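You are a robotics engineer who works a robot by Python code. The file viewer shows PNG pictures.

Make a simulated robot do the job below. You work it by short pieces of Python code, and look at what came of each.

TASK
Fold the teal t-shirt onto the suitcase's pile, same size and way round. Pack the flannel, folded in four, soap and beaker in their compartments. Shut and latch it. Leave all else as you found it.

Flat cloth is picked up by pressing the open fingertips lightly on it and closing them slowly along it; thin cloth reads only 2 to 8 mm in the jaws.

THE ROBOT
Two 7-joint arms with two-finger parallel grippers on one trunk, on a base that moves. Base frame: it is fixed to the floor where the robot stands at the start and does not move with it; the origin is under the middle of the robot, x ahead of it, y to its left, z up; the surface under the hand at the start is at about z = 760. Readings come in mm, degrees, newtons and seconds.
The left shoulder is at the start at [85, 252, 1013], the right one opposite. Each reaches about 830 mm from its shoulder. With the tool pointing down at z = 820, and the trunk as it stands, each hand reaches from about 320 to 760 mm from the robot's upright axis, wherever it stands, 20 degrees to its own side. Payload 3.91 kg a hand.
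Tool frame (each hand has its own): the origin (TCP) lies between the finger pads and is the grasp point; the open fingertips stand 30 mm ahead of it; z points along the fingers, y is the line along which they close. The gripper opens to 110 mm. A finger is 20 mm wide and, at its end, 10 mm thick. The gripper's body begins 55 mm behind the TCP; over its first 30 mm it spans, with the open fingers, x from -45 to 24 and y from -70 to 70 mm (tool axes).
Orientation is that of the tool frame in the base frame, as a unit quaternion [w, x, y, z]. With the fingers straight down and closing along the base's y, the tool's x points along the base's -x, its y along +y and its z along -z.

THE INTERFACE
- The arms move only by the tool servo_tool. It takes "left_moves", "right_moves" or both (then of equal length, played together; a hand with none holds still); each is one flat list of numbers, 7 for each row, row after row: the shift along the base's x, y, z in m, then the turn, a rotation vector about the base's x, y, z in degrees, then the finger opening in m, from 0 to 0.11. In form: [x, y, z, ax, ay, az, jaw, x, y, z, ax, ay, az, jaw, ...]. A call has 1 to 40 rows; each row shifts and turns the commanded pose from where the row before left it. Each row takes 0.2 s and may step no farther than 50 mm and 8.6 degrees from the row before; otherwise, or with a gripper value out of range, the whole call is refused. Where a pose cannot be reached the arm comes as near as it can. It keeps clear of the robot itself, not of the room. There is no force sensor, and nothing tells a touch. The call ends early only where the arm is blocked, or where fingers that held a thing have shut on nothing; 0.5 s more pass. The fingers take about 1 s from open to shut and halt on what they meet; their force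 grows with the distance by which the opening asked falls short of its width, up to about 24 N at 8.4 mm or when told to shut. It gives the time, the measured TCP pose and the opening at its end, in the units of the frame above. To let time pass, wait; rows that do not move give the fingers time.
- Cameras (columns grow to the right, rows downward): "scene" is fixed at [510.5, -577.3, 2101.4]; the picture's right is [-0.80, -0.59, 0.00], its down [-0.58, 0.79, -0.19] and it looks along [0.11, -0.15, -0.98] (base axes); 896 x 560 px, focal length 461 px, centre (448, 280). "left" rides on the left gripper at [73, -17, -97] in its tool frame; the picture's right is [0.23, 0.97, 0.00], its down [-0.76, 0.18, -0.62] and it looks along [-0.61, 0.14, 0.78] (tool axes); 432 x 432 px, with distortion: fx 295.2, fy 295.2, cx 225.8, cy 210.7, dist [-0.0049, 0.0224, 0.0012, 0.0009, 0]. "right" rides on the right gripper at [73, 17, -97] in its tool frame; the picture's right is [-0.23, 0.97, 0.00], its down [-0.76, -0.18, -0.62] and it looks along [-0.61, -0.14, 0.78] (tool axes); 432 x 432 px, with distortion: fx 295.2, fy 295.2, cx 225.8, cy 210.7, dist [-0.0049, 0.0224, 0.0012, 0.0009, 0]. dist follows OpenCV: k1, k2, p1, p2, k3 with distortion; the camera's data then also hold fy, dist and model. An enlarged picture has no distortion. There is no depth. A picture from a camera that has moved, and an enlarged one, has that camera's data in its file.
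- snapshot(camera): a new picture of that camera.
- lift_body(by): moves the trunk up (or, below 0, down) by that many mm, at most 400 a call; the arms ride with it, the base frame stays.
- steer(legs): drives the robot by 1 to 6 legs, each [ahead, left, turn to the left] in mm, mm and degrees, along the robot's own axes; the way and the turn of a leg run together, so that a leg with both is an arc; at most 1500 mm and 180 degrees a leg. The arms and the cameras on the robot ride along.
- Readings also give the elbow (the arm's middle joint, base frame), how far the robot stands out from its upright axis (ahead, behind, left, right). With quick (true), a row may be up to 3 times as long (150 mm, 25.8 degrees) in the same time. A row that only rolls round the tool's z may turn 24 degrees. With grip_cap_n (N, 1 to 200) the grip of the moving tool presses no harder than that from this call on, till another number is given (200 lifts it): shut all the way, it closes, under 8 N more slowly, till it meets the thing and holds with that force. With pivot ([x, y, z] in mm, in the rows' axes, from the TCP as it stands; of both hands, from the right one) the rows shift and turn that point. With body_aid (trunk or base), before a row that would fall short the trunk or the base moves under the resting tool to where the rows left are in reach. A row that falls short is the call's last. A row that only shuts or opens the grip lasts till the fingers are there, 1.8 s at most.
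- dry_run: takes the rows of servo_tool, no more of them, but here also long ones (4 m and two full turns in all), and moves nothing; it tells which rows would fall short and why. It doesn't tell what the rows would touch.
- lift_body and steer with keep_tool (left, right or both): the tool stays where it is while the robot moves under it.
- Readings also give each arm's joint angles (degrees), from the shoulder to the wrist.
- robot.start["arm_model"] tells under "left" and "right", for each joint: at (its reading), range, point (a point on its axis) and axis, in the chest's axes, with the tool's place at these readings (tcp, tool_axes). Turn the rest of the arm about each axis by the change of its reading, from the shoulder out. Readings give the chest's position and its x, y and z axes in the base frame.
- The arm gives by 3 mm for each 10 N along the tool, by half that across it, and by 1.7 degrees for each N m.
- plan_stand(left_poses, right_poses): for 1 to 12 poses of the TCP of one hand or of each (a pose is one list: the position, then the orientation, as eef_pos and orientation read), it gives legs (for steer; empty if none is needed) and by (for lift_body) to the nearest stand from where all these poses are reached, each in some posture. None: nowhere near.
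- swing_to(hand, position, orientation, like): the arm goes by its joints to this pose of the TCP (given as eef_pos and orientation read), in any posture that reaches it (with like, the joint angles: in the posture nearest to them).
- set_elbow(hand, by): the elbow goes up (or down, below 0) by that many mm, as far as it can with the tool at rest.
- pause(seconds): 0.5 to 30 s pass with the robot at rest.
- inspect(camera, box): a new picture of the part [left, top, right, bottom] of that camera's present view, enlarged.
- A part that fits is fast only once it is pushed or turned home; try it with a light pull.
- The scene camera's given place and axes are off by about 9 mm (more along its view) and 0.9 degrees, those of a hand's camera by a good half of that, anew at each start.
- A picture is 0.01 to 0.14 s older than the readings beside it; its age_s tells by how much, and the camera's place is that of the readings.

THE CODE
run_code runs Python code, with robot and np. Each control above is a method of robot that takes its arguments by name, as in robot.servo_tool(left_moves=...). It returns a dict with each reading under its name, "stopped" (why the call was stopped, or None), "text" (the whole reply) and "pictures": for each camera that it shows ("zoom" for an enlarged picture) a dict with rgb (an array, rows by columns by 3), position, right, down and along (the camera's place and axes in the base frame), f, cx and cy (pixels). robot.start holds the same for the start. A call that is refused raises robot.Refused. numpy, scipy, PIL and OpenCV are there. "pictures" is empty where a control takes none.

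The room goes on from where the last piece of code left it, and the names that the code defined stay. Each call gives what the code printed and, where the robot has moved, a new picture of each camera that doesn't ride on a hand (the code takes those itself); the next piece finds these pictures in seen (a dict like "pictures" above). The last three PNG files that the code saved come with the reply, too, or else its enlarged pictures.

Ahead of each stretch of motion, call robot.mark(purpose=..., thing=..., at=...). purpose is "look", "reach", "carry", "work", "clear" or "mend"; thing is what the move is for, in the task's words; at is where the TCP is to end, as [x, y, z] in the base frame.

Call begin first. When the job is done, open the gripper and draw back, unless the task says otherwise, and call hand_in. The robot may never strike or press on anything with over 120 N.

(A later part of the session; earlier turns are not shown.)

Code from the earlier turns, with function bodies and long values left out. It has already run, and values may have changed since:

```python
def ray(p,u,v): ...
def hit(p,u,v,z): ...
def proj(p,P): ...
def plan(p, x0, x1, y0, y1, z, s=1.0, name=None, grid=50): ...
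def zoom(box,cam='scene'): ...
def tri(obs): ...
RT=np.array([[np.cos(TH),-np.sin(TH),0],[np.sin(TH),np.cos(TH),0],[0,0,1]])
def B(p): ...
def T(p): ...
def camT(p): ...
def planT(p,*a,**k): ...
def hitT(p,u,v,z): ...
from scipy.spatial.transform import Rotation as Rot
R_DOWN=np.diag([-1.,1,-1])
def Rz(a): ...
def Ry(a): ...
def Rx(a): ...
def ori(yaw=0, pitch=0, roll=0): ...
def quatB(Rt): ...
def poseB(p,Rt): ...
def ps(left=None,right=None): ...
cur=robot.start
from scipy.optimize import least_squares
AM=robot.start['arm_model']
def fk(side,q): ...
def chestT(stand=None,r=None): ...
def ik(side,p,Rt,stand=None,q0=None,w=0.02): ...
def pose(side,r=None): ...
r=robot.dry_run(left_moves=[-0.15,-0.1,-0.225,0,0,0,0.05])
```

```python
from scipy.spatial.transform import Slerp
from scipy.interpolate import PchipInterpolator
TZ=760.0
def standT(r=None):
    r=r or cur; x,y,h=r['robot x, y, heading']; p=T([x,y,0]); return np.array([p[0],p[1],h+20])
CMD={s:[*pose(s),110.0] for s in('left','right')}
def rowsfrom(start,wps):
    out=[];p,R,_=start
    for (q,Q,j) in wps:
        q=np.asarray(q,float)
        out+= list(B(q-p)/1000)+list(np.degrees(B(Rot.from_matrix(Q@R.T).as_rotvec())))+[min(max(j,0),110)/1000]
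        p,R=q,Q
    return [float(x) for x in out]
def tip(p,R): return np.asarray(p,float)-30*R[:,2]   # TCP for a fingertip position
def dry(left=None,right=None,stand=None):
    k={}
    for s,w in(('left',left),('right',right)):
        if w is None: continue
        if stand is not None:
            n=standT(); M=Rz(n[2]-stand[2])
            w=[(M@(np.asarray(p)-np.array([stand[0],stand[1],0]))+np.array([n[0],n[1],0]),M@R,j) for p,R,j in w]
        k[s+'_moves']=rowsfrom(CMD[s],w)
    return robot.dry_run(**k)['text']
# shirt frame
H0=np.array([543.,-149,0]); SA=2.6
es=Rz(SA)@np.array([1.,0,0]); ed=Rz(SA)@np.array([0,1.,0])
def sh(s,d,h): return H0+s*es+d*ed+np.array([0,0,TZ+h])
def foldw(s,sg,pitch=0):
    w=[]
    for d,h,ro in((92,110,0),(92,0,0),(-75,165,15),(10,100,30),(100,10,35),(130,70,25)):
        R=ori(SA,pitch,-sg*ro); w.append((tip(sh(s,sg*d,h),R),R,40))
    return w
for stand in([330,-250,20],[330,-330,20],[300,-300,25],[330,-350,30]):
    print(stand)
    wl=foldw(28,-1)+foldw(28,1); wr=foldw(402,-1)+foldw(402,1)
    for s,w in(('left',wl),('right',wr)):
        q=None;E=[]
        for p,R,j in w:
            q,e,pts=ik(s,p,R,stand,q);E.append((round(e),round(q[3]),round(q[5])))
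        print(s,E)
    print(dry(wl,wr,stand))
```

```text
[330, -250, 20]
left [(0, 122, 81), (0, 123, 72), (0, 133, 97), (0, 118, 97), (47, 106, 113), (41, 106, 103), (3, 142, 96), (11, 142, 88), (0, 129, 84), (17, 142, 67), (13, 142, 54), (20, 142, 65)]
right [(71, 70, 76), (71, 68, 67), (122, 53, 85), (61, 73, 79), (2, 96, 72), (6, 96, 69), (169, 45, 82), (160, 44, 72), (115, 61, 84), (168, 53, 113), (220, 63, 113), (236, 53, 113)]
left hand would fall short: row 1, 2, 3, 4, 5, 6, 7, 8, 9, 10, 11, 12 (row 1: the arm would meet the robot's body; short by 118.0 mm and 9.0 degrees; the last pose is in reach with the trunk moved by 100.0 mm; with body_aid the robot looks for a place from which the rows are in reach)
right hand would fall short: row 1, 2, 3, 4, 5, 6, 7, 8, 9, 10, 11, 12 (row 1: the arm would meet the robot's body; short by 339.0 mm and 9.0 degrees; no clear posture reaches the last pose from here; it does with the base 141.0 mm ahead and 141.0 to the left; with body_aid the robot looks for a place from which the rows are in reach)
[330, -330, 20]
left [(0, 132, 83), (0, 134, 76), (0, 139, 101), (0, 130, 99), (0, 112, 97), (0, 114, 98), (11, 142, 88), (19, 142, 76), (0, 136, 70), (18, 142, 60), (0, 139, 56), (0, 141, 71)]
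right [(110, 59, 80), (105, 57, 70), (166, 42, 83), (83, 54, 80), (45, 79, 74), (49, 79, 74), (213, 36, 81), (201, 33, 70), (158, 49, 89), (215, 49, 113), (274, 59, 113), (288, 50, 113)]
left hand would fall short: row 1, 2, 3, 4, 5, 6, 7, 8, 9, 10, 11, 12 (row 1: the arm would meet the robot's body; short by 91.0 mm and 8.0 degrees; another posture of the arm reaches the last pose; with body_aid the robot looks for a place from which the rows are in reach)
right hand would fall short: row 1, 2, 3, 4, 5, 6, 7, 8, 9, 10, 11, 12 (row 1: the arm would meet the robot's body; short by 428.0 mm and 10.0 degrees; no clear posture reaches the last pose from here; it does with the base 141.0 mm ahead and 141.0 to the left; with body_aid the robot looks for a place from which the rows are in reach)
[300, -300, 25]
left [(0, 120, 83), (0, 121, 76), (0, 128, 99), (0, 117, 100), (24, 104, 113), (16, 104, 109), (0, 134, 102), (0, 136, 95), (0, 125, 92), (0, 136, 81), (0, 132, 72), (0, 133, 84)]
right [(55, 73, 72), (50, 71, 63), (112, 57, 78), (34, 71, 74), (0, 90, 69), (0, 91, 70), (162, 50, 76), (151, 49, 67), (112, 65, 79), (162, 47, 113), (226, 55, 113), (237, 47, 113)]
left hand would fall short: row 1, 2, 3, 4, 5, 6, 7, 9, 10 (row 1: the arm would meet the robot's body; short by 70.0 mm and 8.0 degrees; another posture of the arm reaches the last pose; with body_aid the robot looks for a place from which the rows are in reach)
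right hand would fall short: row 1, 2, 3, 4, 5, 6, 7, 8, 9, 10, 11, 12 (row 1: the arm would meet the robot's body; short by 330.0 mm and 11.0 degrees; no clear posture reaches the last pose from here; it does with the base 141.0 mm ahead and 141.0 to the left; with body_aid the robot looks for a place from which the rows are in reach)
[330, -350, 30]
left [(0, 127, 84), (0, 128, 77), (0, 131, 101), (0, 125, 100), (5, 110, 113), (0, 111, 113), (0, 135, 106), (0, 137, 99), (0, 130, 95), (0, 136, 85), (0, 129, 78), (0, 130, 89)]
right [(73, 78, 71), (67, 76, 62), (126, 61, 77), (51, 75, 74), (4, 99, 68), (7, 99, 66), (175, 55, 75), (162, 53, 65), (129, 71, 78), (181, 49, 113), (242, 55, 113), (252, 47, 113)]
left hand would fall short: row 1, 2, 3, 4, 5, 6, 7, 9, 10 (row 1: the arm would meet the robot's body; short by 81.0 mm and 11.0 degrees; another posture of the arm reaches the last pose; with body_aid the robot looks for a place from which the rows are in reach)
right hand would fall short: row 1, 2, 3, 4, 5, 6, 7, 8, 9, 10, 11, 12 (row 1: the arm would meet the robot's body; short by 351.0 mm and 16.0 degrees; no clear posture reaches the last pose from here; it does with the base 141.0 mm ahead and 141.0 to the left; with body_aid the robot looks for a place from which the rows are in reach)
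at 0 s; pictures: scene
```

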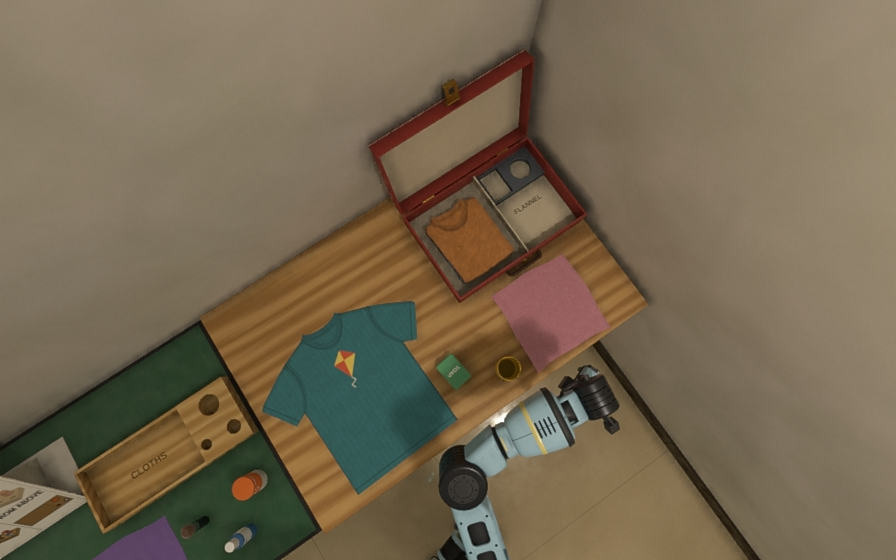

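```python
np.set_printoptions(precision=1,suppress=True,linewidth=160)
stand=[330,-250,20]
for s,w in(('left',foldw(28,-1)),('right',foldw(402,-1))):
    for p,R,j in w:
        q,e,pts=ik(s,p,R,stand); print(s,p,q,round(e),pts[3],pts[5])
print(chestT(stand))
```

```text
left [ 575.1 -239.6  900. ] [145.4  -5.8 -86.1 121.6 -71.7  81.  -70.6] 0 [ 636.1   60.5 1128.9] [ 575.2 -239.6 1090. ]
left [ 575.1 -239.6  790. ] [131.4  -8.6 -99.3 123.1 -90.3  78.  -66. ] 0 [ 656.8   51.1 1043.9] [ 575.2 -239.6  980. ]
left [567.9 -80.6 954. ] [153.   16.9 -84.7 133.1 -59.1  96.3 -81.9] 0 [ 573.4  177.4 1168.8] [ 570.2 -129.7 1137.5]
left [ 572.1 -172.7  886. ] [151.8 -12.3 -95.3 118.3 -61.8  97.2 -72.6] 0 [ 629.    18.6 1153.6] [ 576.4 -267.6 1050.5]
left [ 576.3 -264.8  794.6] [120.6 -21.  -97.6 105.9 -83.2 113.  -67.3] 47 [657.  -21.2 985.5] [ 592.8 -321.8  957.7]
left [ 577.4 -290.3  857.2] [135.7 -21.  -90.  106.5 -73.3 102.9 -69.5] 41 [ 653.2  -22.8 1068.2] [ 591.2 -323.7 1038. ]
right [ 948.8 -222.7  900. ] [160.1 -21.  145.   70.   46.7  76.4 170. ] 71 [ 719.1 -268.6 1174.6] [1016.6 -269.  1092.4]
right [ 948.8 -222.7  790. ] [147.4 -21.  145.   68.1  51.1  66.9 170. ] 71 [ 746.3 -258.8 1110.5] [1023.6 -260.7  975. ]
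right [941.5 -63.6 954. ] [156.  -21.  145.   52.7  65.6  84.6 170. ] 122 [ 729.3 -264.9 1154.7] [1030.2 -205.3 1120.6]
right [ 945.7 -155.7  886. ] [156.7 -21.  145.   73.1  76.4  79.1 159.1] 61 [ 727.6 -265.5 1158.2] [1015.7 -279.1 1048.2]
right [ 949.9 -247.9  794.6] [153.5 -21.  145.   95.5  90.1  71.9 132. ] 2 [ 735.  -262.8 1141.9] [ 956.8 -358.6  949.9]
right [ 951.1 -273.3  857.2] [163.2 -21.  145.   95.8  74.4  69.3 141.7] 6 [ 710.4 -271.7 1189.3] [ 959.6 -358.2 1029. ]
(array([ 395.9, -226.8, 1024.2]), array([[ 0.8, -0.3,  0.5],
       [ 0.3,  0.9,  0.2],
       [-0.6,  0. ,  0.8]]))
at 0 s; pictures: none, as the robot has not moved
```

```python
QN=np.array([145,10,-85,100,-70,85,-80.])
MOD={s:dict(pt=np.array(AM[s]['point']),ax=np.array([np.array(a)/np.linalg.norm(a) for a in AM[s]['axis']]),at=np.array(AM[s]['at']),rg=np.array(AM[s]['range']),tcp=np.array(AM[s]['tcp']),ta=np.array(AM[s]['tool_axes']).T) for s in('left','right')}
def rodr(a,t):
    K=np.array([[0,-a[2],a[1]],[a[2],0,-a[0]],[-a[1],a[0],0]]); return np.eye(3)+np.sin(t)*K+(1-np.cos(t))*K@K
def fkj(s,q):
    m=MOD[s];R=np.eye(3);t=np.zeros(3);pts=np.zeros((7,3));ax=np.zeros((7,3))
    for i in range(7):
        p=m['pt'][i];pts[i]=R@p+t;ax[i]=R@m['ax'][i]
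        Ri=rodr(m['ax'][i],np.radians(q[i]-m['at'][i]));t=R@(p-Ri@p)+t;R=R@Ri
    return R@m['tcp']+t,R@m['ta'],pts,ax
def ik2(s,p,Rt,stand=None,q0=QN,it=60,dz=0):
    c,C=chestT(stand);c=c+[0,0,dz];pc=C.T@(np.array(p,float)-c);Rc=C.T@Rt;q=np.array(q0,float);rg=MOD[s]['rg']
    for k in range(it):
        P,R,pts,ax=fkj(s,q);E=Rc@R.T
        e=np.r_[pc-P,300*0.5*np.array([E[2,1]-E[1,2],E[0,2]-E[2,0],E[1,0]-E[0,1]])]
        J=np.vstack([np.cross(ax,P-pts).T,300*ax.T])*np.pi/180
        Ji=J.T@np.linalg.inv(J@J.T+0.05*np.eye(6))
        g=np.exp(-(q-rg[:,0])/12)-np.exp(-(rg[:,1]-q)/12)
        dq=Ji@e+(np.eye(7)-Ji@J)@g*(15 if k<it-8 else 0)
        dq*=min(1,12/max(abs(dq).max(),1e-9));q=np.clip(q+dq,rg[:,0],rg[:,1])
    mg=np.minimum(q-rg[:,0],rg[:,1]-q);mg[3]=min(rg[3,1]-q[3],q[3]-20)
    return q,float(np.linalg.norm(e)),float(mg.min()),pts@C.T+c
def foldw(s,sg,pitch=0,tilt=30):
    w=[]
    for d,h,ro in((92,0,0),(-75,165,tilt*.4),(100,10,tilt)):
        R=ori(SA,pitch,-sg*ro); w.append((tip(sh(s,sg*d,h),R),R,40))
    return w
res=[]
for u in(280,330,380):
  for v in(-450,-380,-310,-240):
    for h in(20,35,50):
        m=[]
        for s,ss in(('left',30),('right',400)):
            for p,R,j in foldw(ss,-1)+foldw(ss,1):
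                q,e,mg,pts=ik2(s,p,R,[u,v,h],it=30);m.append(mg-e)
        res.append((min(m),u,v,h,np.round(m).astype(int).tolist()))
for r in sorted(res,reverse=True)[:8]:print(r)
```

```text
(-44.3139159644165, 380, -380, 50, [17, 19, -44, 17, 20, 19, 32, 27, 20, 34, 10, 7])
(-56.00420690857349, 330, -380, 50, [14, 19, -56, 28, 25, 18, 32, 27, 30, 33, 10, -19])
(-58.58172883077142, 330, -310, 35, [14, 18, -59, 11, 22, 15, 33, 28, 37, 33, 13, -43])
(-61.394779731015724, 380, -310, 35, [14, 9, -61, 1, 13, 6, 33, 29, 26, 34, 13, -11])
(-65.98996903397575, 380, -450, 50, [16, 18, 5, 23, 21, 8, 33, 28, 27, 32, 13, -66])
(-70.05127181121482, 280, -310, 35, [13, 19, -65, 22, 25, 25, 33, 27, 49, 23, 13, -70])
(-75.2190493788847, 380, -380, 35, [8, 7, 3, 3, 9, 13, 34, 29, 33, 26, 15, -75])
(-78.63527107414582, 280, -380, 50, [11, 20, -79, 34, 20, 16, 32, 26, 42, 32, 10, -49])
at 0 s; pictures: none, as the robot has not moved
```

```python
import time
t0=time.time()
res=[]
for u in(330,380):
  for v in(-420,-380,-340,-300):
    for h in(30,40,50):
        out=[]
        for s,ss in(('left',30),('right',400)):
            mm=[]
            for sg in(-1,1):
                best=(-999,0)
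                for pi in((-12,0,12) if s=='left' else (0,12)):
                    m=[]
                    for p,R,j in foldw(ss,sg,pi,22):
                        q,e,mg,pts=ik2(s,p,R,[u,v,h],it=24);m.append(mg-e)
                    best=max(best,(round(min(m)),pi))
                mm.append(best)
            out+=mm
        res.append((min(o[0] for o in out),u,v,h,out))
for r in sorted(res,reverse=True)[:10]:print(r)
print(time.time()-t0)
```

```text
(6, 380, -380, 40, [(6, -12), (17, -12), (26, 0), (10, 12)])
(6, 380, -420, 50, [(6, 12), (18, 0), (26, 0), (13, 12)])
(1, 330, -300, 30, [(1, -12), (16, -12), (29, 12), (7, 12)])
(0, 380, -300, 30, [(0, -12), (6, -12), (27, 0), (15, 12)])
(-3, 380, -340, 40, [(-3, -12), (16, -12), (26, 0), (14, 12)])
(-5, 380, -380, 50, [(-5, 0), (22, -12), (22, 0), (11, 12)])
(-7, 330, -380, 50, [(-7, 12), (24, 0), (24, 0), (11, 12)])
(-10, 330, -340, 40, [(-10, 0), (24, -12), (27, 12), (15, 12)])
(-12, 330, -420, 50, [(6, 12), (20, 12), (27, 12), (-12, 12)])
(-28, 330, -380, 40, [(5, 12), (25, -12), (29, 12), (-28, 12)])
2.995155096054077
at 0 s; pictures: none, as the robot has not moved
```

```python
def foldw(s,sg,pitch=0,tilt=20):
    w=[]
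    for d,h,ro in((92,120,0),(92,0,0),(-75,165,tilt*.4),(10,90,tilt),(102,10,tilt),(125,70,tilt*.6)):
        R=ori(SA,pitch,-sg*ro); w.append((tip(sh(s,sg*d,h),R),R,40))
    return w
for stand in([370,-390,43],[350,-380,40],[350,-360,38],[340,-340,35],[360,-400,42]):
    print(stand)
    for pi in(-10,0):
        print(' pitch',pi,dry(left=foldw(30,-1,pi)+foldw(30,1,pi),stand=stand)[:200])
    for s,ss,pi in(('left',30,0),('right',400,0),('right',400,12)):
        m=[]
        for p,R,j in foldw(ss,-1,pi)+foldw(ss,1,pi):
            q,e,mg,pts=ik2(s,p,R,stand,it=30);m.append(round(mg-e))
        print('  ',s,pi,m)
print(ps(left=[poseB(p,R) for p,R,j in foldw(30,-1)+foldw(30,1)],right=[poseB(p,R) for p,R,j in foldw(400,-1,10)+foldw(400,1,10)]))
```

```text
[370, -390, 43]
 pitch -10 left hand would fall short: row 1, 2, 3, 5, 6, 7, 9, 10 (row 1: the arm would meet the robot's body; short by 70.0 mm and 14.0 degrees; another posture of the arm reaches the last pose; with body_aid 
 pitch 0 left hand would fall short: row 1, 2, 3, 4, 5, 6, 7, 9, 10 (row 1: the arm would meet the robot's body; short by 89.0 mm and 17.0 degrees; another posture of the arm reaches the last pose; with body_a
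   left 0 [17, 15, 17, 15, 6, 10, 15, 13, 17, 13, 20, 19]
   right 0 [22, 33, 25, 40, 31, 32, 23, 33, 15, 15, -24, -14]
   right 12 [22, 33, 27, 36, 23, 23, 26, 35, 15, 17, 15, 20]
[350, -380, 40]
 pitch -10 left hand would fall short: row 1, 2, 3, 5, 6, 7, 9 (row 1: the arm would meet the robot's body; short by 60.0 mm and 12.0 degrees; another posture of the arm reaches the last pose; with body_aid the 
 pitch 0 left hand would fall short: row 1, 2, 3, 4, 5, 6, 7, 9, 10 (row 1: the arm would meet the robot's body; short by 82.0 mm and 15.0 degrees; another posture of the arm reaches the last pose; with body_a
   left 0 [19, 17, 18, 17, 7, 10, 16, 14, 19, 14, 19, 19]
   right 0 [22, 33, 25, 40, 37, 35, 23, 32, 15, 14, -40, -35]
   right 12 [23, 34, 28, 38, 28, 28, 26, 35, 16, 17, -7, 6]
[350, -360, 38]
 pitch -10 left hand would fall short: row 1, 2, 3, 5, 6, 7, 9, 10 (row 1: the arm would meet the robot's body; short by 72.0 mm and 12.0 degrees; another posture of the arm reaches the last pose; with body_aid 
 pitch 0 left hand would fall short: row 1, 2, 3, 4, 5, 6, 7, 9, 10 (row 1: the arm would meet the robot's body; short by 91.0 mm and 15.0 degrees; another posture of the arm reaches the last pose; with body_a
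   left 0 [19, 17, 16, 17, 5, 8, 13, 11, 19, 11, 16, 15]
   right 0 [22, 33, 25, 40, 37, 35, 23, 32, 15, 15, -33, -28]
   right 12 [23, 34, 28, 38, 28, 28, 26, 35, 16, 18, 9, 14]
[340, -340, 35]
 pitch -10 left hand would fall short: row 1, 2, 3, 5, 6, 7, 9, 10 (row 1: the arm would meet the robot's body; short by 74.0 mm and 12.0 degrees; another posture of the arm reaches the last pose; with body_aid 
 pitch 0 left hand would fall short: row 1, 2, 3, 4, 5, 6, 7, 9, 10 (row 1: the arm would meet the robot's body; short by 94.0 mm and 14.0 degrees; another posture of the arm reaches the last pose; with body_a
   left 0 [21, 19, 15, 18, 3, 7, 12, 10, 19, 10, 13, 12]
   right 0 [22, 33, 25, 41, 40, 35, 23, 32, 15, 14, -36, -31]
   right 12 [24, 35, 28, 39, 30, 30, 26, 35, 17, 18, 7, 13]
[360, -400, 42]
 pitch -10 left hand would fall short: row 1, 2, 5, 6, 9 (row 1: the arm would meet the robot's body; short by 55.0 mm and 12.0 degrees; another posture of the arm reaches the last pose; with body_aid the robot 
 pitch 0 left hand would fall short: row 1, 2, 5, 6, 7, 9, 10 (row 1: the arm would meet the robot's body; short by 76.0 mm and 16.0 degrees; another posture of the arm reaches the last pose; with body_aid the
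   left 0 [18, 16, 18, 15, 9, 12, 17, 15, 18, 15, 21, 21]
   right 0 [22, 33, 25, 40, 36, 35, 23, 32, 15, 14, -42, -37]
   right 12 [23, 33, 27, 38, 27, 27, 26, 35, 16, 17, -12, 0]
None
at 0 s; pictures: scene
```

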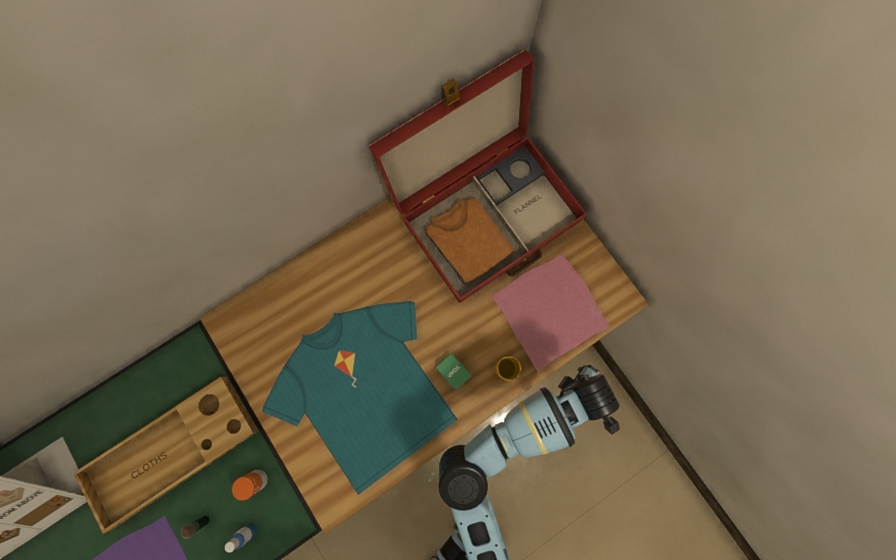

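```python
def ok(t): return t.startswith('every')
def rel(x,y,h,yaw=0,pitch=0,roll=0):
    n=standT();M=Rz(n[2]);R=M@ori(yaw,pitch,roll)
    return (tip(M@np.array([x,y,TZ+h])+[n[0],n[1],0],R),R,40)
for h in(0,80,165):
    row=[]
    for y in(-150,-75,0,75,150,225):
        lo,hi=150,520
        if not ok(dry(left=[rel(hi,y,h,-30)])): row.append(None);continue
        while hi-lo>12:
            m=(lo+hi)/2
            if ok(dry(left=[rel(m,y,h,-30)])):hi=m
            else:lo=m
        row.append(round(hi))
    print(h,row)
```

```text
0 [None, 231, 231, 277, 323, 347]
80 [None, 289, 289, 289, 323, 335]
165 [None, 323, 323, 335, 335, 312]
at 0 s; pictures: scene
```

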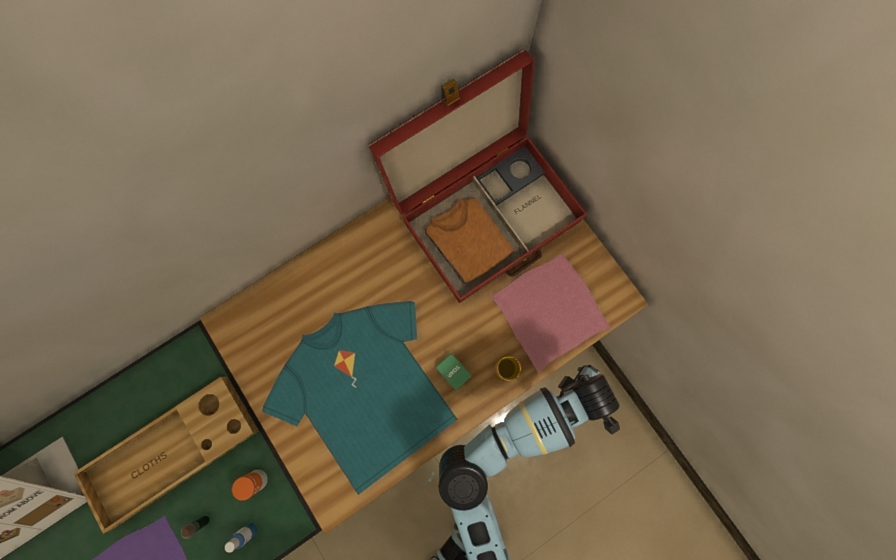

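```python
def foldw(s,sg,pitch=0,tilt=18,shift=0):
    w=[]
    for d,h,ro in((92,60,0),(92,0,0),(-70,160,0),(20,75,tilt),(102 if sg<0 else 94,8,tilt),(112,50,tilt*.5)):
        R=ori(SA,pitch,-sg*ro); w.append((tip(sh(s,sg*d+shift,h),R),R,40))
    return w
res=[]
for u in(310,340,370):
  for v in(-540,-510,-480,-450,-420):
    for h in(40,48,56):
        stand=[u,v,h];out=[]
        wl=foldw(30,-1)+foldw(30,1,shift=-28);wr=foldw(400,-1,8)+foldw(400,1,10,shift=-28)
        for s,w in(('left',wl),('right',wr)):
            m=[]
            for p,R,j in w:
                q,e,mg,pts=ik2(s,p,R,stand,it=24);m.append(mg-e)
            out.append(round(min(m)))
        if min(out)>-5: print(stand,out,dry(left=wl,stand=stand)[:90])
```

```text
[310, -450, 56] [5, 15] left hand would fall short: row 5 (row 5: the arm would meet the robot's body; short by 35
[310, -420, 48] [7, 14] left hand would fall short: row 5, 9 (row 5: the arm would meet the robot's body; short by
[310, -420, 56] [1, 13] left hand would fall short: row 5, 6, 9 (row 5: the arm would meet the robot's body; short
[340, -480, 56] [12, 15] every row is in reach
[340, -450, 48] [13, 3] left hand would fall short: row 9 (row 9: the arm would meet the robot's body; short by 17
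[340, -450, 56] [7, 14] left hand would fall short: row 5, 9 (row 5: the arm would meet the robot's body; short by
[340, -420, 48] [9, 17] left hand would fall short: row 9 (row 9: the arm would meet the robot's body; short by 40
[340, -420, 56] [3, 13] left hand would fall short: row 5, 6, 9 (row 5: the arm would meet the robot's body; short
[370, -510, 56] [8, -4] every row is in reach
[370, -480, 56] [13, 16] left hand would fall short: row 9 (row 9: the arm would meet the robot's body; short by 11
[370, -450, 48] [15, 18] left hand would fall short: row 9 (row 9: the arm would meet the robot's body; short by 38
[370, -450, 56] [9, 14] left hand would fall short: row 6, 9 (row 6: the arm would meet the robot's body; short by
[370, -420, 40] [10, 8] left hand would fall short: row 6, 9, 10 (row 6: the arm would meet the robot's body; shor
[370, -420, 48] [10, 17] left hand would fall short: row 5, 6, 9, 10 (row 5: the arm would meet the robot's body; s
[370, -420, 56] [4, 12] left hand would fall short: row 5, 6, 9, 10 (row 5: the arm would meet the robot's body; s
at 0 s; pictures: scene
```

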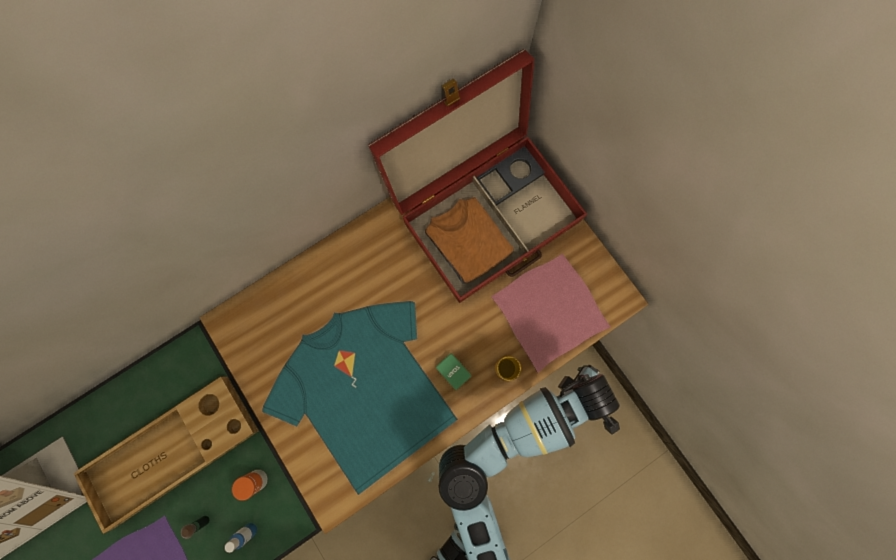

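```python
ST1=[345,-480,54]
def tocur(p,R,stand):
    n=standT(); M=Rz(n[2]-stand[2])
    return M@(np.asarray(p)-np.array([stand[0],stand[1],0]))+np.array([n[0],n[1],0]),M@R
def upd(r,sync=True):
    global cur
    cur=r
    if sync:
        for s in('left','right'): CMD[s][0],CMD[s][1]=pose(s)
def show():
    for s in('left','right'):
        p,R=pose(s)
        print(s,'tcp',p,'dev',p-CMD[s][0],'ang',np.degrees(Rot.from_matrix(R@CMD[s][1].T).as_rotvec()),'gap',cur[s+'_finger_gap'],'q',np.array(cur[s+'_joint angles']),'elb',T(cur[s+'_elbow']))
    print('t',cur['time'],'stand',standT(),'chest',T(cur['chest position']),'stopped',cur['stopped'],'out',cur['stands out'])
Rr=ori(SA,5,0); pr=tip(sh(400,-92,200),Rr)
p,R=tocur(pr,Rr,ST1)
q,e,mg,pts=ik2('right',p,R); print(p,q,e,mg,pts[3])
robot.mark(purpose='reach',thing='teal t-shirt',at=[float(x) for x in B(p)])
try:
    r=robot.swing_to(hand='right',position=[float(x) for x in B(p)],orientation=quatB(R),like=[float(x) for x in q])
    upd(r);show()
except robot.Refused as e: print('refused',e)
```

```text
[ 639.7 -119.6  989.9] [150.4  49.9 -98.3  89.2 -78.9 101.4 -90.1] 4.828929974898011e-13 13.588941415187705 [ 449.8 -355.3 1110.4]
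refused it found no way there; nothing moved
at 0 s; pictures: scene
```

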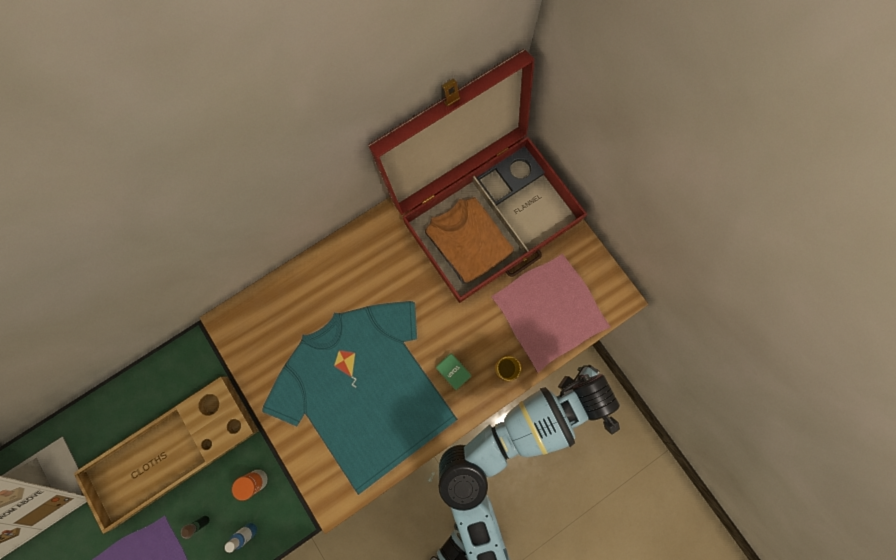

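```python
def swingcheck(s,qa,qb):
    c,C=chestT();P=[];E=[]
    for t in np.linspace(0,1,21):
        p,R,pts,_=fkj(s,qa+(qb-qa)*t);P.append(C@p+c);E.append(C@pts[3]+c)
    P=np.array(P);a,b=P[0],P[-1];d=b-a;tt=np.clip((P-a)@d/(d@d),0,1)
    return np.linalg.norm(P-(a+tt[:,None]*d),axis=1).max(),min(a[2],b[2])-P[:,2].min(),P,np.array(E)
def ik3(s,p,Rt,q3,q0,stand=None):
    c,C=chestT(stand);pc=C.T@(np.array(p,float)-c);Rc=C.T@Rt;q=np.array(q0,float);q[2]=q3;rg=MOD[s]['rg'];idx=[0,1,3,4,5,6]
    for k in range(60):
        P,R,pts,ax=fkj(s,q);E=Rc@R.T
        e=np.r_[pc-P,300*0.5*np.array([E[2,1]-E[1,2],E[0,2]-E[2,0],E[1,0]-E[0,1]])]
        J=(np.vstack([np.cross(ax,P-pts).T,300*ax.T])*np.pi/180)[:,idx]
        dq=J.T@np.linalg.solve(J@J.T+0.05*np.eye(6),e);dq*=min(1,12/max(abs(dq).max(),1e-9));q[idx]+=dq;q=np.clip(q,rg[:,0]+3,rg[:,1]-3)
        if np.linalg.norm(e)<0.05:break
    return q,np.linalg.norm(e)
qa=np.array(cur['right_joint angles']);res=[]
for x,y in((555,-335),(620,-335),(680,-335),(620,-420),(680,-280),(720,-335)):
  for h in(130,200,260):
    for pi in(0,15,30):
      for yaw in(-50,-25):
        n=standT();M=Rz(n[2]);R=M@Ry(-pi)@ori(yaw);p=tip(M@np.array([x,y,TZ+h])+[n[0],n[1],0],R)
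        for q3 in(-30,-50,-70,-90):
            q,e=ik3('right',p,R,q3,[130,35,q3,70,-50,95,-70])
            if e<0.5:
                dv,sk,_,_=swingcheck('right',qa,q);res.append((round(dv),round(sk),x,y,h,pi,yaw,q.round()))
for r in sorted(res,key=lambda r:r[0])[:25]:print(r)
print()
for r in sorted([r for r in res if r[2]<=620 and r[5]<=15],key=lambda r:r[0])[:8]:print(r)
```

```text
(387, 0, 555, -335, 200, 30, -50, array([ 100.,   52.,  -30.,  115., -114.,  112.,  -89.]))
(387, 0, 555, -335, 200, 30, -25, array([ 100.,   52.,  -30.,  115., -114.,  112., -114.]))
(400, 0, 620, -335, 200, 30, -50, array([ 102.,   42.,  -30.,  101., -124.,  111.,  -98.]))
(400, 0, 620, -335, 200, 30, -25, array([ 102.,   42.,  -30.,  101., -124.,  111., -123.]))
(406, 0, 555, -335, 130, 30, -50, array([  88.,   55.,  -30.,  119., -119.,  103.,  -88.]))
(406, 0, 555, -335, 130, 30, -25, array([  88.,   55.,  -30.,  119., -119.,  103., -113.]))
(407, 0, 680, -280, 200, 30, -50, array([ 106.,   28.,  -30.,   87., -138.,  111., -103.]))
(407, 0, 680, -280, 200, 30, -25, array([ 106.,   28.,  -30.,   87., -138.,  111., -128.]))
(409, 0, 620, -420, 260, 30, -50, array([ 112.,   49.,  -30.,   89., -119.,  111., -110.]))
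(409, 0, 620, -420, 260, 30, -25, array([ 112.,   49.,  -30.,   89., -119.,  111., -135.]))
(416, 0, 555, -335, 260, 30, -50, array([ 123.,   57.,  -50.,  110., -102.,  106.,  -86.]))
(416, 0, 555, -335, 260, 30, -25, array([ 123.,   57.,  -50.,  110., -102.,  106., -111.]))
(417, 0, 620, -335, 130, 30, -50, array([  92.,   45.,  -30.,  105., -127.,  104.,  -97.]))
(417, 0, 620, -335, 130, 30, -25, array([  92.,   45.,  -30.,  105., -127.,  104., -122.]))
(418, 0, 680, -335, 200, 30, -50, array([ 106.,   34.,  -30.,   86., -133.,  108., -107.]))
(418, 0, 680, -335, 200, 30, -25, array([ 106.,   34.,  -30.,   86., -133.,  108., -132.]))
(420, 0, 680, -280, 130, 30, -50, array([  96.,   29.,  -30.,   91., -140.,  105., -102.]))
(420, 0, 680, -280, 130, 30, -25, array([  96.,   29.,  -30.,   91., -140.,  105., -127.]))
(423, 0, 620, -420, 200, 30, -50, array([ 102.,   53.,  -30.,   95., -118.,  104., -108.]))
(423, 0, 620, -420, 200, 30, -25, array([ 102.,   53.,  -30.,   95., -118.,  104., -133.]))
(424, 0, 720, -335, 260, 30, -50, array([ 118.,   27.,  -30.,   67., -138.,  108., -116.]))
(424, 0, 720, -335, 260, 30, -25, array([ 118.,   27.,  -30.,   67., -138.,  108., -141.]))
(431, 0, 680, -335, 130, 30, -50, array([  96.,   36.,  -30.,   90., -134.,  101., -106.]))
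(431, 0, 680, -335, 130, 30, -25, array([  96.,   36.,  -30.,   90., -134.,  101., -131.]))
(432, 0, 555, -335, 200, 30, -50, array([ 114.,   61.,  -50.,  115., -106.,  100.,  -84.]))

(435, 0, 555, -335, 130, 15, -50, array([ 107.,   56.,  -50.,  107., -104.,  106.,  -87.]))
(435, 0, 555, -335, 130, 15, -25, array([ 107.,   56.,  -50.,  107., -104.,  106., -112.]))
(442, 0, 555, -335, 260, 15, -50, array([139.,  54., -70.,  96., -89., 109., -88.]))
(442, 0, 555, -335, 260, 15, -25, array([ 139.,   54.,  -70.,   96.,  -89.,  109., -113.]))
(449, 0, 620, -335, 130, 15, -50, array([ 109.,   46.,  -50.,   91., -111.,  106.,  -96.]))
(449, 0, 620, -335, 130, 15, -25, array([ 109.,   46.,  -50.,   91., -111.,  106., -121.]))
(449, 0, 620, -420, 200, 15, -50, array([ 119.,   51.,  -50.,   79., -108.,  110., -109.]))
(449, 0, 620, -420, 200, 15, -25, array([ 119.,   51.,  -50.,   80., -108.,  110., -134.]))
at 0 s; pictures: none, as the robot has not moved
```

```python
res=[]
for x,y in((500,-335),(555,-335),(620,-335),(680,-335),(620,-420),(680,-280)):
  for h in(130,200,260,330):
    for pi in(0,15,30,50,70):
      for yaw in(-50,):
        n=standT();M=Rz(n[2]);R=M@Ry(-pi)@ori(yaw);p=tip(M@np.array([x,y,TZ+h])+[n[0],n[1],0],R)
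        for q3 in(-10,-30,-50,-70,-90):
            q,e=ik3('right',p,R,q3,[130,35,q3,70,80,-85,90])
            if e<0.5:
                dv,sk,_,E=swingcheck('right',qa,q);res.append((round(dv),round(sk),x,y,h,pi,yaw,q.round(),E[-1].round()))
for r in sorted(res,key=lambda r:r[0])[:12]:print(r)
for lim in(0,15,30):
    print()
    for r in sorted([r for r in res if r[5]<=lim],key=lambda r:r[0])[:4]:print(r)
```

```text
(423, 0, 680, -280, 130, 70, -50, array([ 64.,  20., -10., 116.,   9., -72.,  68.]), array([ 373., -249.,  753.]))
(431, 0, 680, -335, 130, 70, -50, array([ 64.,  33., -10., 114.,  18., -66.,  73.]), array([ 378., -319.,  779.]))
(433, 0, 680, -280, 200, 70, -50, array([ 74.,  20., -10., 116.,  12., -82.,  68.]), array([ 413., -236.,  789.]))
(438, 0, 680, -280, 260, 70, -50, array([ 84.,  20., -10., 114.,  14., -89.,  67.]), array([ 444., -221.,  828.]))
(440, 0, 680, -280, 330, 70, -50, array([ 95.,  18., -10., 110.,  16., -96.,  65.]), array([ 474., -201.,  881.]))
(442, 0, 620, -335, 130, 70, -50, array([ 56.,  43., -10., 127.,  20., -68.,  83.]), array([ 351., -378.,  793.]))
(444, 0, 680, -335, 200, 70, -50, array([ 74.,  33., -10., 115.,  23., -76.,  72.]), array([ 414., -307.,  812.]))
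(449, 0, 680, -335, 260, 70, -50, array([ 83.,  32., -10., 113.,  25., -84.,  70.]), array([ 443., -291.,  845.]))
(450, 0, 680, -335, 330, 70, -50, array([ 95.,  29., -10., 108.,  27., -91.,  67.]), array([ 472., -266.,  892.]))
(455, 0, 620, -335, 200, 70, -50, array([ 68.,  44., -10., 127.,  27., -78.,  82.]), array([ 391., -366.,  823.]))
(455, 0, 680, -280, 130, 50, -50, array([ 78.,  17., -10., 108.,  16., -96.,  64.]), array([ 422., -216.,  797.]))
(459, 0, 620, -335, 330, 70, -50, array([ 92.,  38., -10., 120.,  34., -97.,  75.]), array([ 461., -312.,  893.]))

(587, 0, 680, -335, 260, 0, -50, array([ 146.,   15.,  -90.,   17.,   91., -111.,   52.]), array([ 475., -159., 1130.]))
(602, 0, 680, -335, 200, 0, -50, array([ 134.,   25.,  -70.,   39.,   76., -112.,   63.]), array([ 495., -212., 1074.]))
(602, 0, 680, -280, 260, 0, -50, array([ 146.,   15.,  -90.,   26.,   94., -111.,   62.]), array([ 475., -155., 1130.]))
(607, 0, 680, -280, 200, 0, -50, array([ 134.,   22.,  -70.,   43.,   78., -112.,   70.]), array([ 495., -191., 1072.]))

(575, 0, 680, -335, 330, 15, -50, array([ 146.,   27.,  -70.,   44.,   77., -110.,   65.]), array([ 477., -231., 1134.]))
(578, 0, 680, -335, 200, 15, -50, array([ 121.,   34.,  -50.,   67.,   63., -109.,   72.]), array([ 495., -268., 1014.]))
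(579, 0, 620, -420, 200, 15, -50, array([ 119.,   51.,  -50.,   80.,   72., -110.,   71.]), array([ 465., -358., 1008.]))
(580, 0, 680, -280, 200, 15, -50, array([ 121.,   29.,  -50.,   69.,   62., -111.,   79.]), array([ 499., -238., 1011.]))

(481, 0, 680, -335, 130, 30, -50, array([  90.,   22.,  -10.,   90.,   26., -111.,   60.]), array([ 463., -226.,  860.]))
(482, 0, 620, -420, 130, 30, -50, array([  83.,   42.,  -10.,   99.,   46., -108.,   64.]), array([ 436., -342.,  868.]))
(529, 0, 680, -280, 200, 30, -50, array([ 106.,   28.,  -30.,   87.,   42., -111.,   77.]), array([ 490., -239.,  937.]))
(530, 0, 680, -335, 200, 30, -50, array([ 106.,   34.,  -30.,   86.,   47., -108.,   73.]), array([ 486., -279.,  944.]))
at 0 s; pictures: none, as the robot has not moved
```

```python
from scipy.optimize import minimize
Rr=ori(SA,5,0); pr=tip(sh(400,-92,170),Rr); pE,RE=tocur(pr,Rr,ST1)
qE,e,mg,pts=ik2('right',pE,RE,q0=[140,40,-90,90,95,-95,90]);print(qE,e,mg)
qU,e,mg,pts=ik2('right',pE,RE);print(qU,e,mg)
def sw(qa,qb,n=11):
    c,C=chestT();P=[];E=[];W=[]
    for t in np.linspace(0,1,n):
        p,R,pts,_=fkj('right',qa+(qb-qa)*t);P.append(C@p+c);E.append(C@pts[3]+c);W.append(C@pts[5]+c)
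    P=np.array(P);a,b=P[0],P[-1];d=b-a;tt=np.clip((P-a)@d/(d@d),0,1)
    return np.linalg.norm(P-(a+tt[:,None]*d),axis=1).max(),min(a[2],b[2])-P[:,2].min(),P,np.array(E),np.array(W)
def cost(qm,qE):
    c=0
    for a,b in((qa,qm),(qm,qE)):
        dv,sk,P,E,W=sw(a,b)
        c+=np.linalg.norm(np.diff(P,axis=0),axis=1).sum()+np.abs(b-a).max()*1.5+20*max(0,dv-165)+20*max(0,sk-25)+10*max(0,940-P[:,2].min())+10*max(0,900-E[:,2].min())+10*max(0,930-W[:,2].min())
    return c
for qq in(qE,qU):
    best=None
    for q0 in([110,35,0,40,80,0,70],[110,45,-10,70,40,-20,70],[110,35,0,40,0,0,0]):
        s=minimize(cost,np.array(q0,float),args=(qq,),method='Powell',bounds=[(a+8,b-8) for a,b in MOD['right']['rg']],options=dict(maxfev=1500))
        if best is None or s.fun<best.fun:best=s
    qm=best.x;print(round(best.fun),qm)
    for a,b in((qa,qm),(qm,qq)):
        dv,sk,P,E,W=sw(a,b,7);print(round(dv),round(sk));print(np.hstack([P,E]))
    if qq is qE:qmE=qm.copy()
    else:qmU=qm.copy()
```

```text
[147.   51.3 -98.   91.8  98.9 -98.9  91.1] 3.301805480162374e-13 16.12428008003495
[147.1  51.3 -98.2  91.8 -81.   98.8 -89. ] 2.498206961067874e-13 16.232460729646874
2076 [140.5  -5.5  33.1  27.5   0.   51.8 -11.9]
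159 0
[[ 469.6 -585.4  967.   478.5 -279.7 1107.7]
 [ 499.5 -596.4 1043.8  482.3 -248.2 1113.7]
 [ 543.3 -584.2 1141.8  483.1 -215.8 1118.6]
 [ 598.8 -534.2 1250.3  481.  -183.  1122.2]
 [ 657.9 -437.4 1352.1  475.8 -150.  1124.7]
 [ 709.4 -295.7 1427.3  467.5 -117.4 1125.8]
 [ 742.6 -122.7 1459.   456.   -85.4 1125.7]]
163 0
[[ 742.6 -122.7 1459.   456.   -85.4 1125.7]
 [ 721.1 -156.1 1542.2  466.9 -128.8 1135.4]
 [ 694.2 -112.  1581.5  473.5 -172.3 1139.3]
 [ 695.   -20.9 1531.1  476.3 -216.8 1137.1]
 [ 721.2   41.  1371.5  474.7 -263.1 1128.9]
 [ 720.4    5.4 1147.8  467.2 -311.3 1114.8]
 [ 639.7 -119.6  959.9  451.8 -360.4 1095.4]]
1264 [ 57.1  77.9   4.3  19.7  42.7 107.  -11.2]
103 0
[[ 469.6 -585.4  967.   478.5 -279.7 1107.7]
 [ 425.8 -644.1 1003.4  479.5 -320.5 1042.4]
 [ 407.3 -674.7 1058.1  461.4 -362.7  989.3]
 [ 419.8 -681.1 1108.7  430.3 -404.   953.8]
 [ 455.2 -673.6 1136.   393.1 -441.6  937.9]
 [ 495.5 -665.  1133.5  356.8 -472.9  941.5]
 [ 523.2 -665.2 1110.7  327.7 -495.9  961.3]]
78 3
[[ 523.2 -665.2 1110.7  327.7 -495.9  961.3]
 [ 616.3 -532.  1083.5  354.  -477.   949.7]
 [ 659.7 -380.4 1053.7  384.4 -453.4  951.4]
 [ 658.5 -247.2 1019.5  414.2 -427.5  968.3]
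 [ 639.  -159.2  982.8  438.1 -401.7  999.7]
 [ 629.5 -121.5  956.8  451.8 -378.7 1043.5]
 [ 639.7 -119.6  959.9  451.7 -360.4 1095.8]]
at 0 s; pictures: none, as the robot has not moved
```

```python
rng=np.random.default_rng(0)
out=[]
for q0 in([60,78,4,20,90,0,70],[90,60,0,25,90,0,80],[100,30,0,20,90,-20,80],[70,70,0,40,40,-40,70],[100,40,0,20,140,20,80],[60,78,4,20,130,-60,70]):
    s=minimize(cost,np.array(q0,float),args=(qE,),method='Powell',bounds=[(a+8,b-8) for a,b in MOD['right']['rg']],options=dict(maxfev=1500))
    out.append((s.fun,s.x));print(round(s.fun),s.x)
qm=min(out,key=lambda o:o[0])[1]
for a,b in((qa,qm),(qm,qE)):
    dv,sk,P,E,W=sw(a,b,7);print(round(dv),round(sk));print(np.hstack([P,W,E]))
print()
for a,b in((qa,qmU),(qmU,qU)):
    dv,sk,P,E,W=sw(a,b,7);print(round(dv),round(sk));print(np.hstack([P,W,E]))
```

```text
1738 [ 79.5  82.5   9.2  30.  156.  -29.4 161.9]
3759 [158.    8.3   0.   25.   90.    0.   -7.8]
3815 [162.   22.   -0.   20.   90.  -20.   46.7]
1823 [ 89.9  94.3   1.5  40.4 156.  -23.6  -8.5]
2114 [152.2   0.4  31.4  11.3  28.3  48.7  -2.8]
1734 [ 64.6  94.7   8.7  23.7 156.  -29.2 158.7]
118 0
[[ 469.6 -585.4  967.   468.9 -584.3 1157.1  478.5 -279.7 1107.7]
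 [ 455.  -733.1 1019.   476.9 -619.2 1169.6  472.9 -336.1 1046.6]
 [ 471.9 -822.6 1115.7  495.9 -643.  1173.   445.6 -390.9 1002.2]
 [ 528.4 -851.9 1194.7  515.6 -665.5 1159.7  404.3 -440.1  980.5]
 [ 592.4 -848.8 1220.3  519.7 -695.2 1135.1  358.5 -479.6  984.1]
 [ 624.7 -841.  1208.3  496.6 -732.8 1118.8  317.5 -505.8 1010.7]
 [ 613.1 -834.  1203.4  448.6 -767.5 1135.2  289.2 -515.7 1055. ]]
159 0
[[ 613.1 -834.  1203.4  448.6 -767.5 1135.2  289.2 -515.7 1055. ]
 [ 716.4 -703.2 1131.2  530.  -713.5 1095.6  312.8 -508.1 1018.8]
 [ 781.2 -529.5 1070.4  614.1 -619.8 1077.6  346.5 -488.8  997.1]
 [ 788.  -350.9 1026.1  676.9 -493.2 1085.6  383.9 -460.7  994.1]
 [ 746.4 -210.5  992.5  699.9 -351.3 1111.5  418.1 -427.4 1011.1]
 [ 687.5 -133.8  967.3  678.7 -216.7 1138.1  442.5 -392.8 1046.3]
 [ 639.7 -119.6  959.9  625.6 -111.  1149.2  451.8 -360.4 1095.4]]

103 0
[[ 469.6 -585.4  967.   468.9 -584.3 1157.1  478.5 -279.7 1107.7]
 [ 425.8 -644.1 1003.4  503.4 -600.  1171.2  479.5 -320.5 1042.4]
 [ 407.3 -674.7 1058.1  552.5 -604.3 1158.5  461.4 -362.7  989.3]
 [ 419.8 -681.1 1108.7  596.9 -611.9 1109.6  430.3 -404.   953.8]
 [ 455.2 -673.6 1136.   612.  -636.2 1035.3  393.1 -441.6  937.9]
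 [ 495.5 -665.  1133.5  582.6 -682.   965.4  356.8 -472.9  941.5]
 [ 523.2 -665.2 1110.7  513.9 -740.8  936.6  327.7 -495.9  961.3]]
78 3
[[ 523.2 -665.2 1110.7  513.9 -740.8  936.6  327.7 -495.9  961.3]
 [ 616.3 -532.  1083.5  602.4 -660.1  943.7  354.  -477.   949.7]
 [ 659.7 -380.4 1053.7  676.  -552.2  974.1  384.4 -453.4  951.4]
 [ 658.5 -247.2 1019.5  717.9 -427.7 1023.4  414.2 -427.5  968.3]
 [ 639.  -159.2  982.8  719.3 -302.2 1078.9  438.1 -401.7  999.7]
 [ 629.5 -121.5  956.8  683.8 -192.1 1124.7  451.8 -378.7 1043.5]
 [ 639.7 -119.6  959.9  625.5 -111.  1149.2  451.7 -360.4 1095.8]]
at 0 s; pictures: none, as the robot has not moved
```

```python
qm=np.array([62,83,2,22,42,104,-11.])
for a,b in((qa,qm),(qm,qU)):
    dv,sk,P,E,W=sw(a,b,21);print(round(dv),round(sk),W[:,2].min(),E[:,2].min(),W[:,1].min())
c,C=chestT();P,R,_,_=fkj('right',qm);pm=C@P+c;Rm=C@R
Rm=Rot.from_matrix(Rm).as_matrix()
robot.mark(purpose='reach',thing='teal t-shirt',at=[float(x) for x in B(pE)])
try:
    r=robot.swing_to(hand='right',position=[float(x) for x in B(pm)],orientation=quatB(Rm),like=[float(x) for x in qm])
    upd(r);show()
    r=robot.swing_to(hand='right',position=[float(x) for x in B(pE)],orientation=quatB(RE),like=[float(x) for x in qU])
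    upd(r);show()
except robot.Refused as e: print('refused',e)
```

```text
121 0 1001.1406829755288 956.2305420735806 -747.8545689470959
80 4 994.2440482851995 967.8926554649356 -747.8545689470959
refused it found no way there; nothing moved
at 0 s; pictures: scene
```

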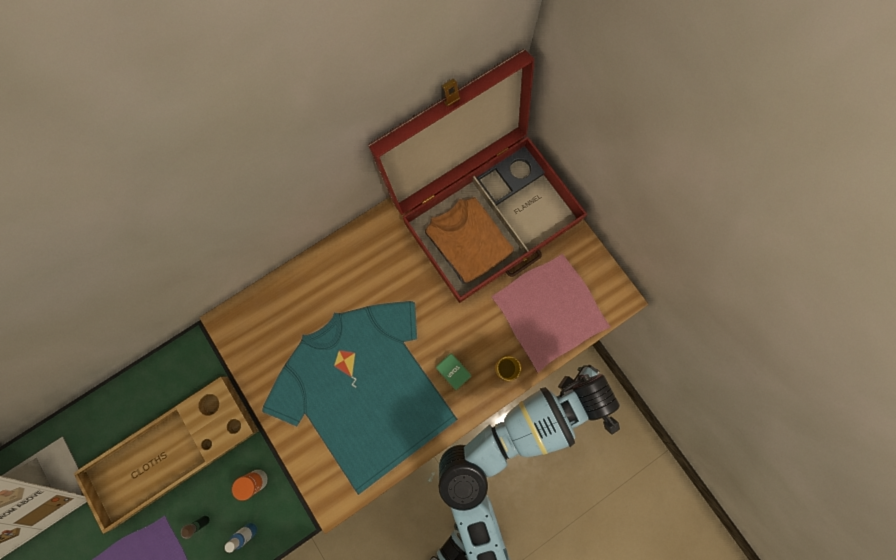

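```python
def route(qs,n):
    c,C=chestT();w=[]
    for a,b in zip(qs[:-1],qs[1:]):
        for t in np.linspace(0,1,n+1)[1:]:
            P,R,_,_=fkj('right',a+(b-a)*t);w.append((C@P+c,Rot.from_matrix(C@R).as_matrix(),110))
    return w
def endw():
    w=[]
    for p,R,j in foldw(400,-1,5)[1:4]:
        pp,RR=tocur(p,R,ST1);w.append((pp,RR,j))
    return w
for name,qs in dict(U=[qa,qm,qU],U0=[qa,qmU,qU],F=[qa,np.array([64.6,94.7,8.7,23.7,156,-29.2,158.7]),qE]).items():
    try: print(name,dry(right=route(qs,10)+endw()))
    except robot.Refused as e: print(name,e)
print('direct',dry(right=[(pE,RE,110)]+endw()))
```

```text
U every row is in reach
U0 every row is in reach
F every row is in reach
direct right hand would fall short: row 1, 2, 3, 4 (row 1: the arm would meet the robot's body; short by 172.0 mm and 18.0 degrees; another posture of the arm reaches the last pose; with body_aid the robot looks for a place from which the rows are in reach)
at 0 s; pictures: scene
```

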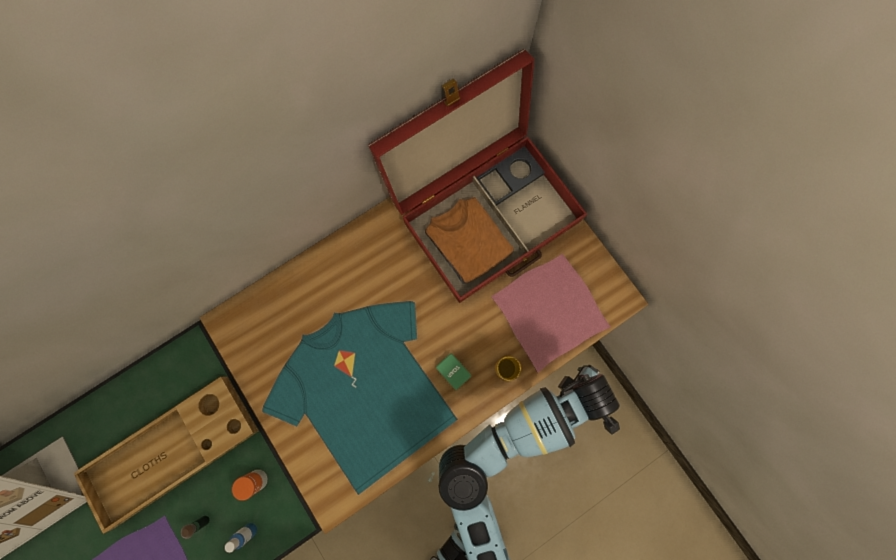

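```python
def rang(A,Bm): return np.degrees(Rot.from_matrix(Bm@A.T).magnitude())
def length(start,w):
    p,R=start[:2];L=A=0
    for q,Q,j in w: L+=np.linalg.norm(q-p);A+=rang(R,Q);p,R=q,Q
    return round(L),round(A)
print(length(CMD['right'],route([qa,qm,qU],10)))
c,C=chestT();shR=C@np.array([20,-252,0])+c
res=[]
for az in(-40,-25,-10,5):
  for el in(30,50,70,90):
    for rw in(600,630):
      for wz in(0,100):
        dirv=Rz(az)@np.array([1.,0,0]);W=shR+dirv*np.sqrt(rw**2-wz**2)+[0,0,wz]
        for yw in(-10,-40):
            R=Rz(az)@Ry(-el)@Rz(yw-az)@R_DOWN;P=W+190*R[:,2]
            w=[(P,R,110),(pE,RE,110)]
            t=dry(right=w+endw())
            if ok(t):res.append((length(CMD['right'],w),az,el,rw,wz,yw,P.round()))
for r in sorted(res,key=lambda r:r[0][0]/50+r[0][1]/8.6)[:12]:print(r)
print(len(res))
```

```text
(1013, 384)
0
at 0 s; pictures: scene
```

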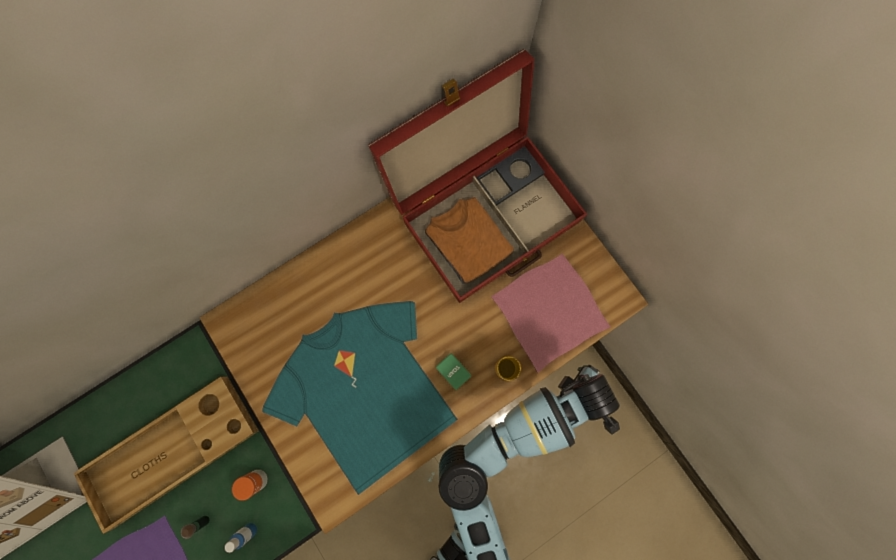

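```python
def rcost(qm,qe):
    c,C=chestT();tot=0;prev=None
    for a,b in((qa,qm),(qm,qe)):
        for t in np.linspace(0,1,7):
            q=a+(b-a)*t;P,R,pts,_=fkj('right',q);P=C@P+c;pts=pts@C.T+c
            if prev is not None:
                ang=np.degrees(np.arccos(np.clip((np.trace(R@prev[1].T)-1)/2,-1,1)))
                tot+=max(np.linalg.norm(P-prev[0])/45,ang/8.2,np.abs(q-prev[2]).max()/12)+0.2*np.linalg.norm(P-prev[0])/45
            tot+=0.05*(max(0,950-P[2])+max(0,980-pts[5][2])+max(0,930-pts[3][2])+max(0,-800-P[1])+max(0,P[2]-1250))
            prev=(P,R,q)
    return tot
out=[]
for qe,nm in((qU,'U'),(qE,'F')):
    for k in range(5):
        q0=np.array([rng.uniform(60,140),rng.uniform(30,90),rng.uniform(-20,20),rng.uniform(20,40),rng.uniform(-100,150),rng.uniform(-40,100),rng.uniform(-60,120)])
        bd=[(a+10,b-10) for a,b in MOD['right']['rg']];bd[3]=(18,130)
        s=minimize(rcost,q0,args=(qe,),method='Powell',bounds=bd,options=dict(maxfev=1200))
        w=route([qa,s.x,qe],10)
        try:t=dry(right=w+endw())
        except robot.Refused as e:t=str(e)
        out.append((s.fun,nm,s.x));print(round(s.fun,1),nm,s.x,length(CMD['right'],w),t[:70])
```

```text
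30.7 U [ 77.5  63.6  23.1 130.   -7.9 105.  -30.1] (1132, 162) every row is in reach
30.0 U [ 91.1  53.5  17.1 127.9 -20.9 105.  -24.7] (1130, 162) right hand would fall short: row 10 (row 10: the arm would meet the ro
30.1 U [ 95.4  50.5  10.9 120.9 -25.2 105.  -30.5] (1129, 170) every row is in reach
30.3 U [ 85.5  58.9  16.6 127.8 -16.  105.  -29.8] (1127, 161) every row is in reach
30.2 U [ 87.9  56.7  18.8 130.  -18.3 105.  -25.5] (1131, 160) right hand would fall short: row 10 (row 10: the arm would meet the ro
48.8 F [114.1  55.5  49.7  18.   81.2 -69.9  42.3] (1455, 348) every row is in reach
48.9 F [107.6  56.1  47.9  25.7  86.7 -77.5  48.5] (1424, 349) every row is in reach
49.2 F [ 90.2  64.6  23.9  23.7 139.8 -65.   57.2] (1358, 352) every row is in reach
48.8 F [103.7  65.7  25.3  18.  128.1 -62.5  55. ] (1399, 349) every row is in reach
48.8 F [101.4  64.9  28.5  18.  127.8 -63.1  53.3] (1390, 349) every row is in reach
at 0 s; pictures: scene
```

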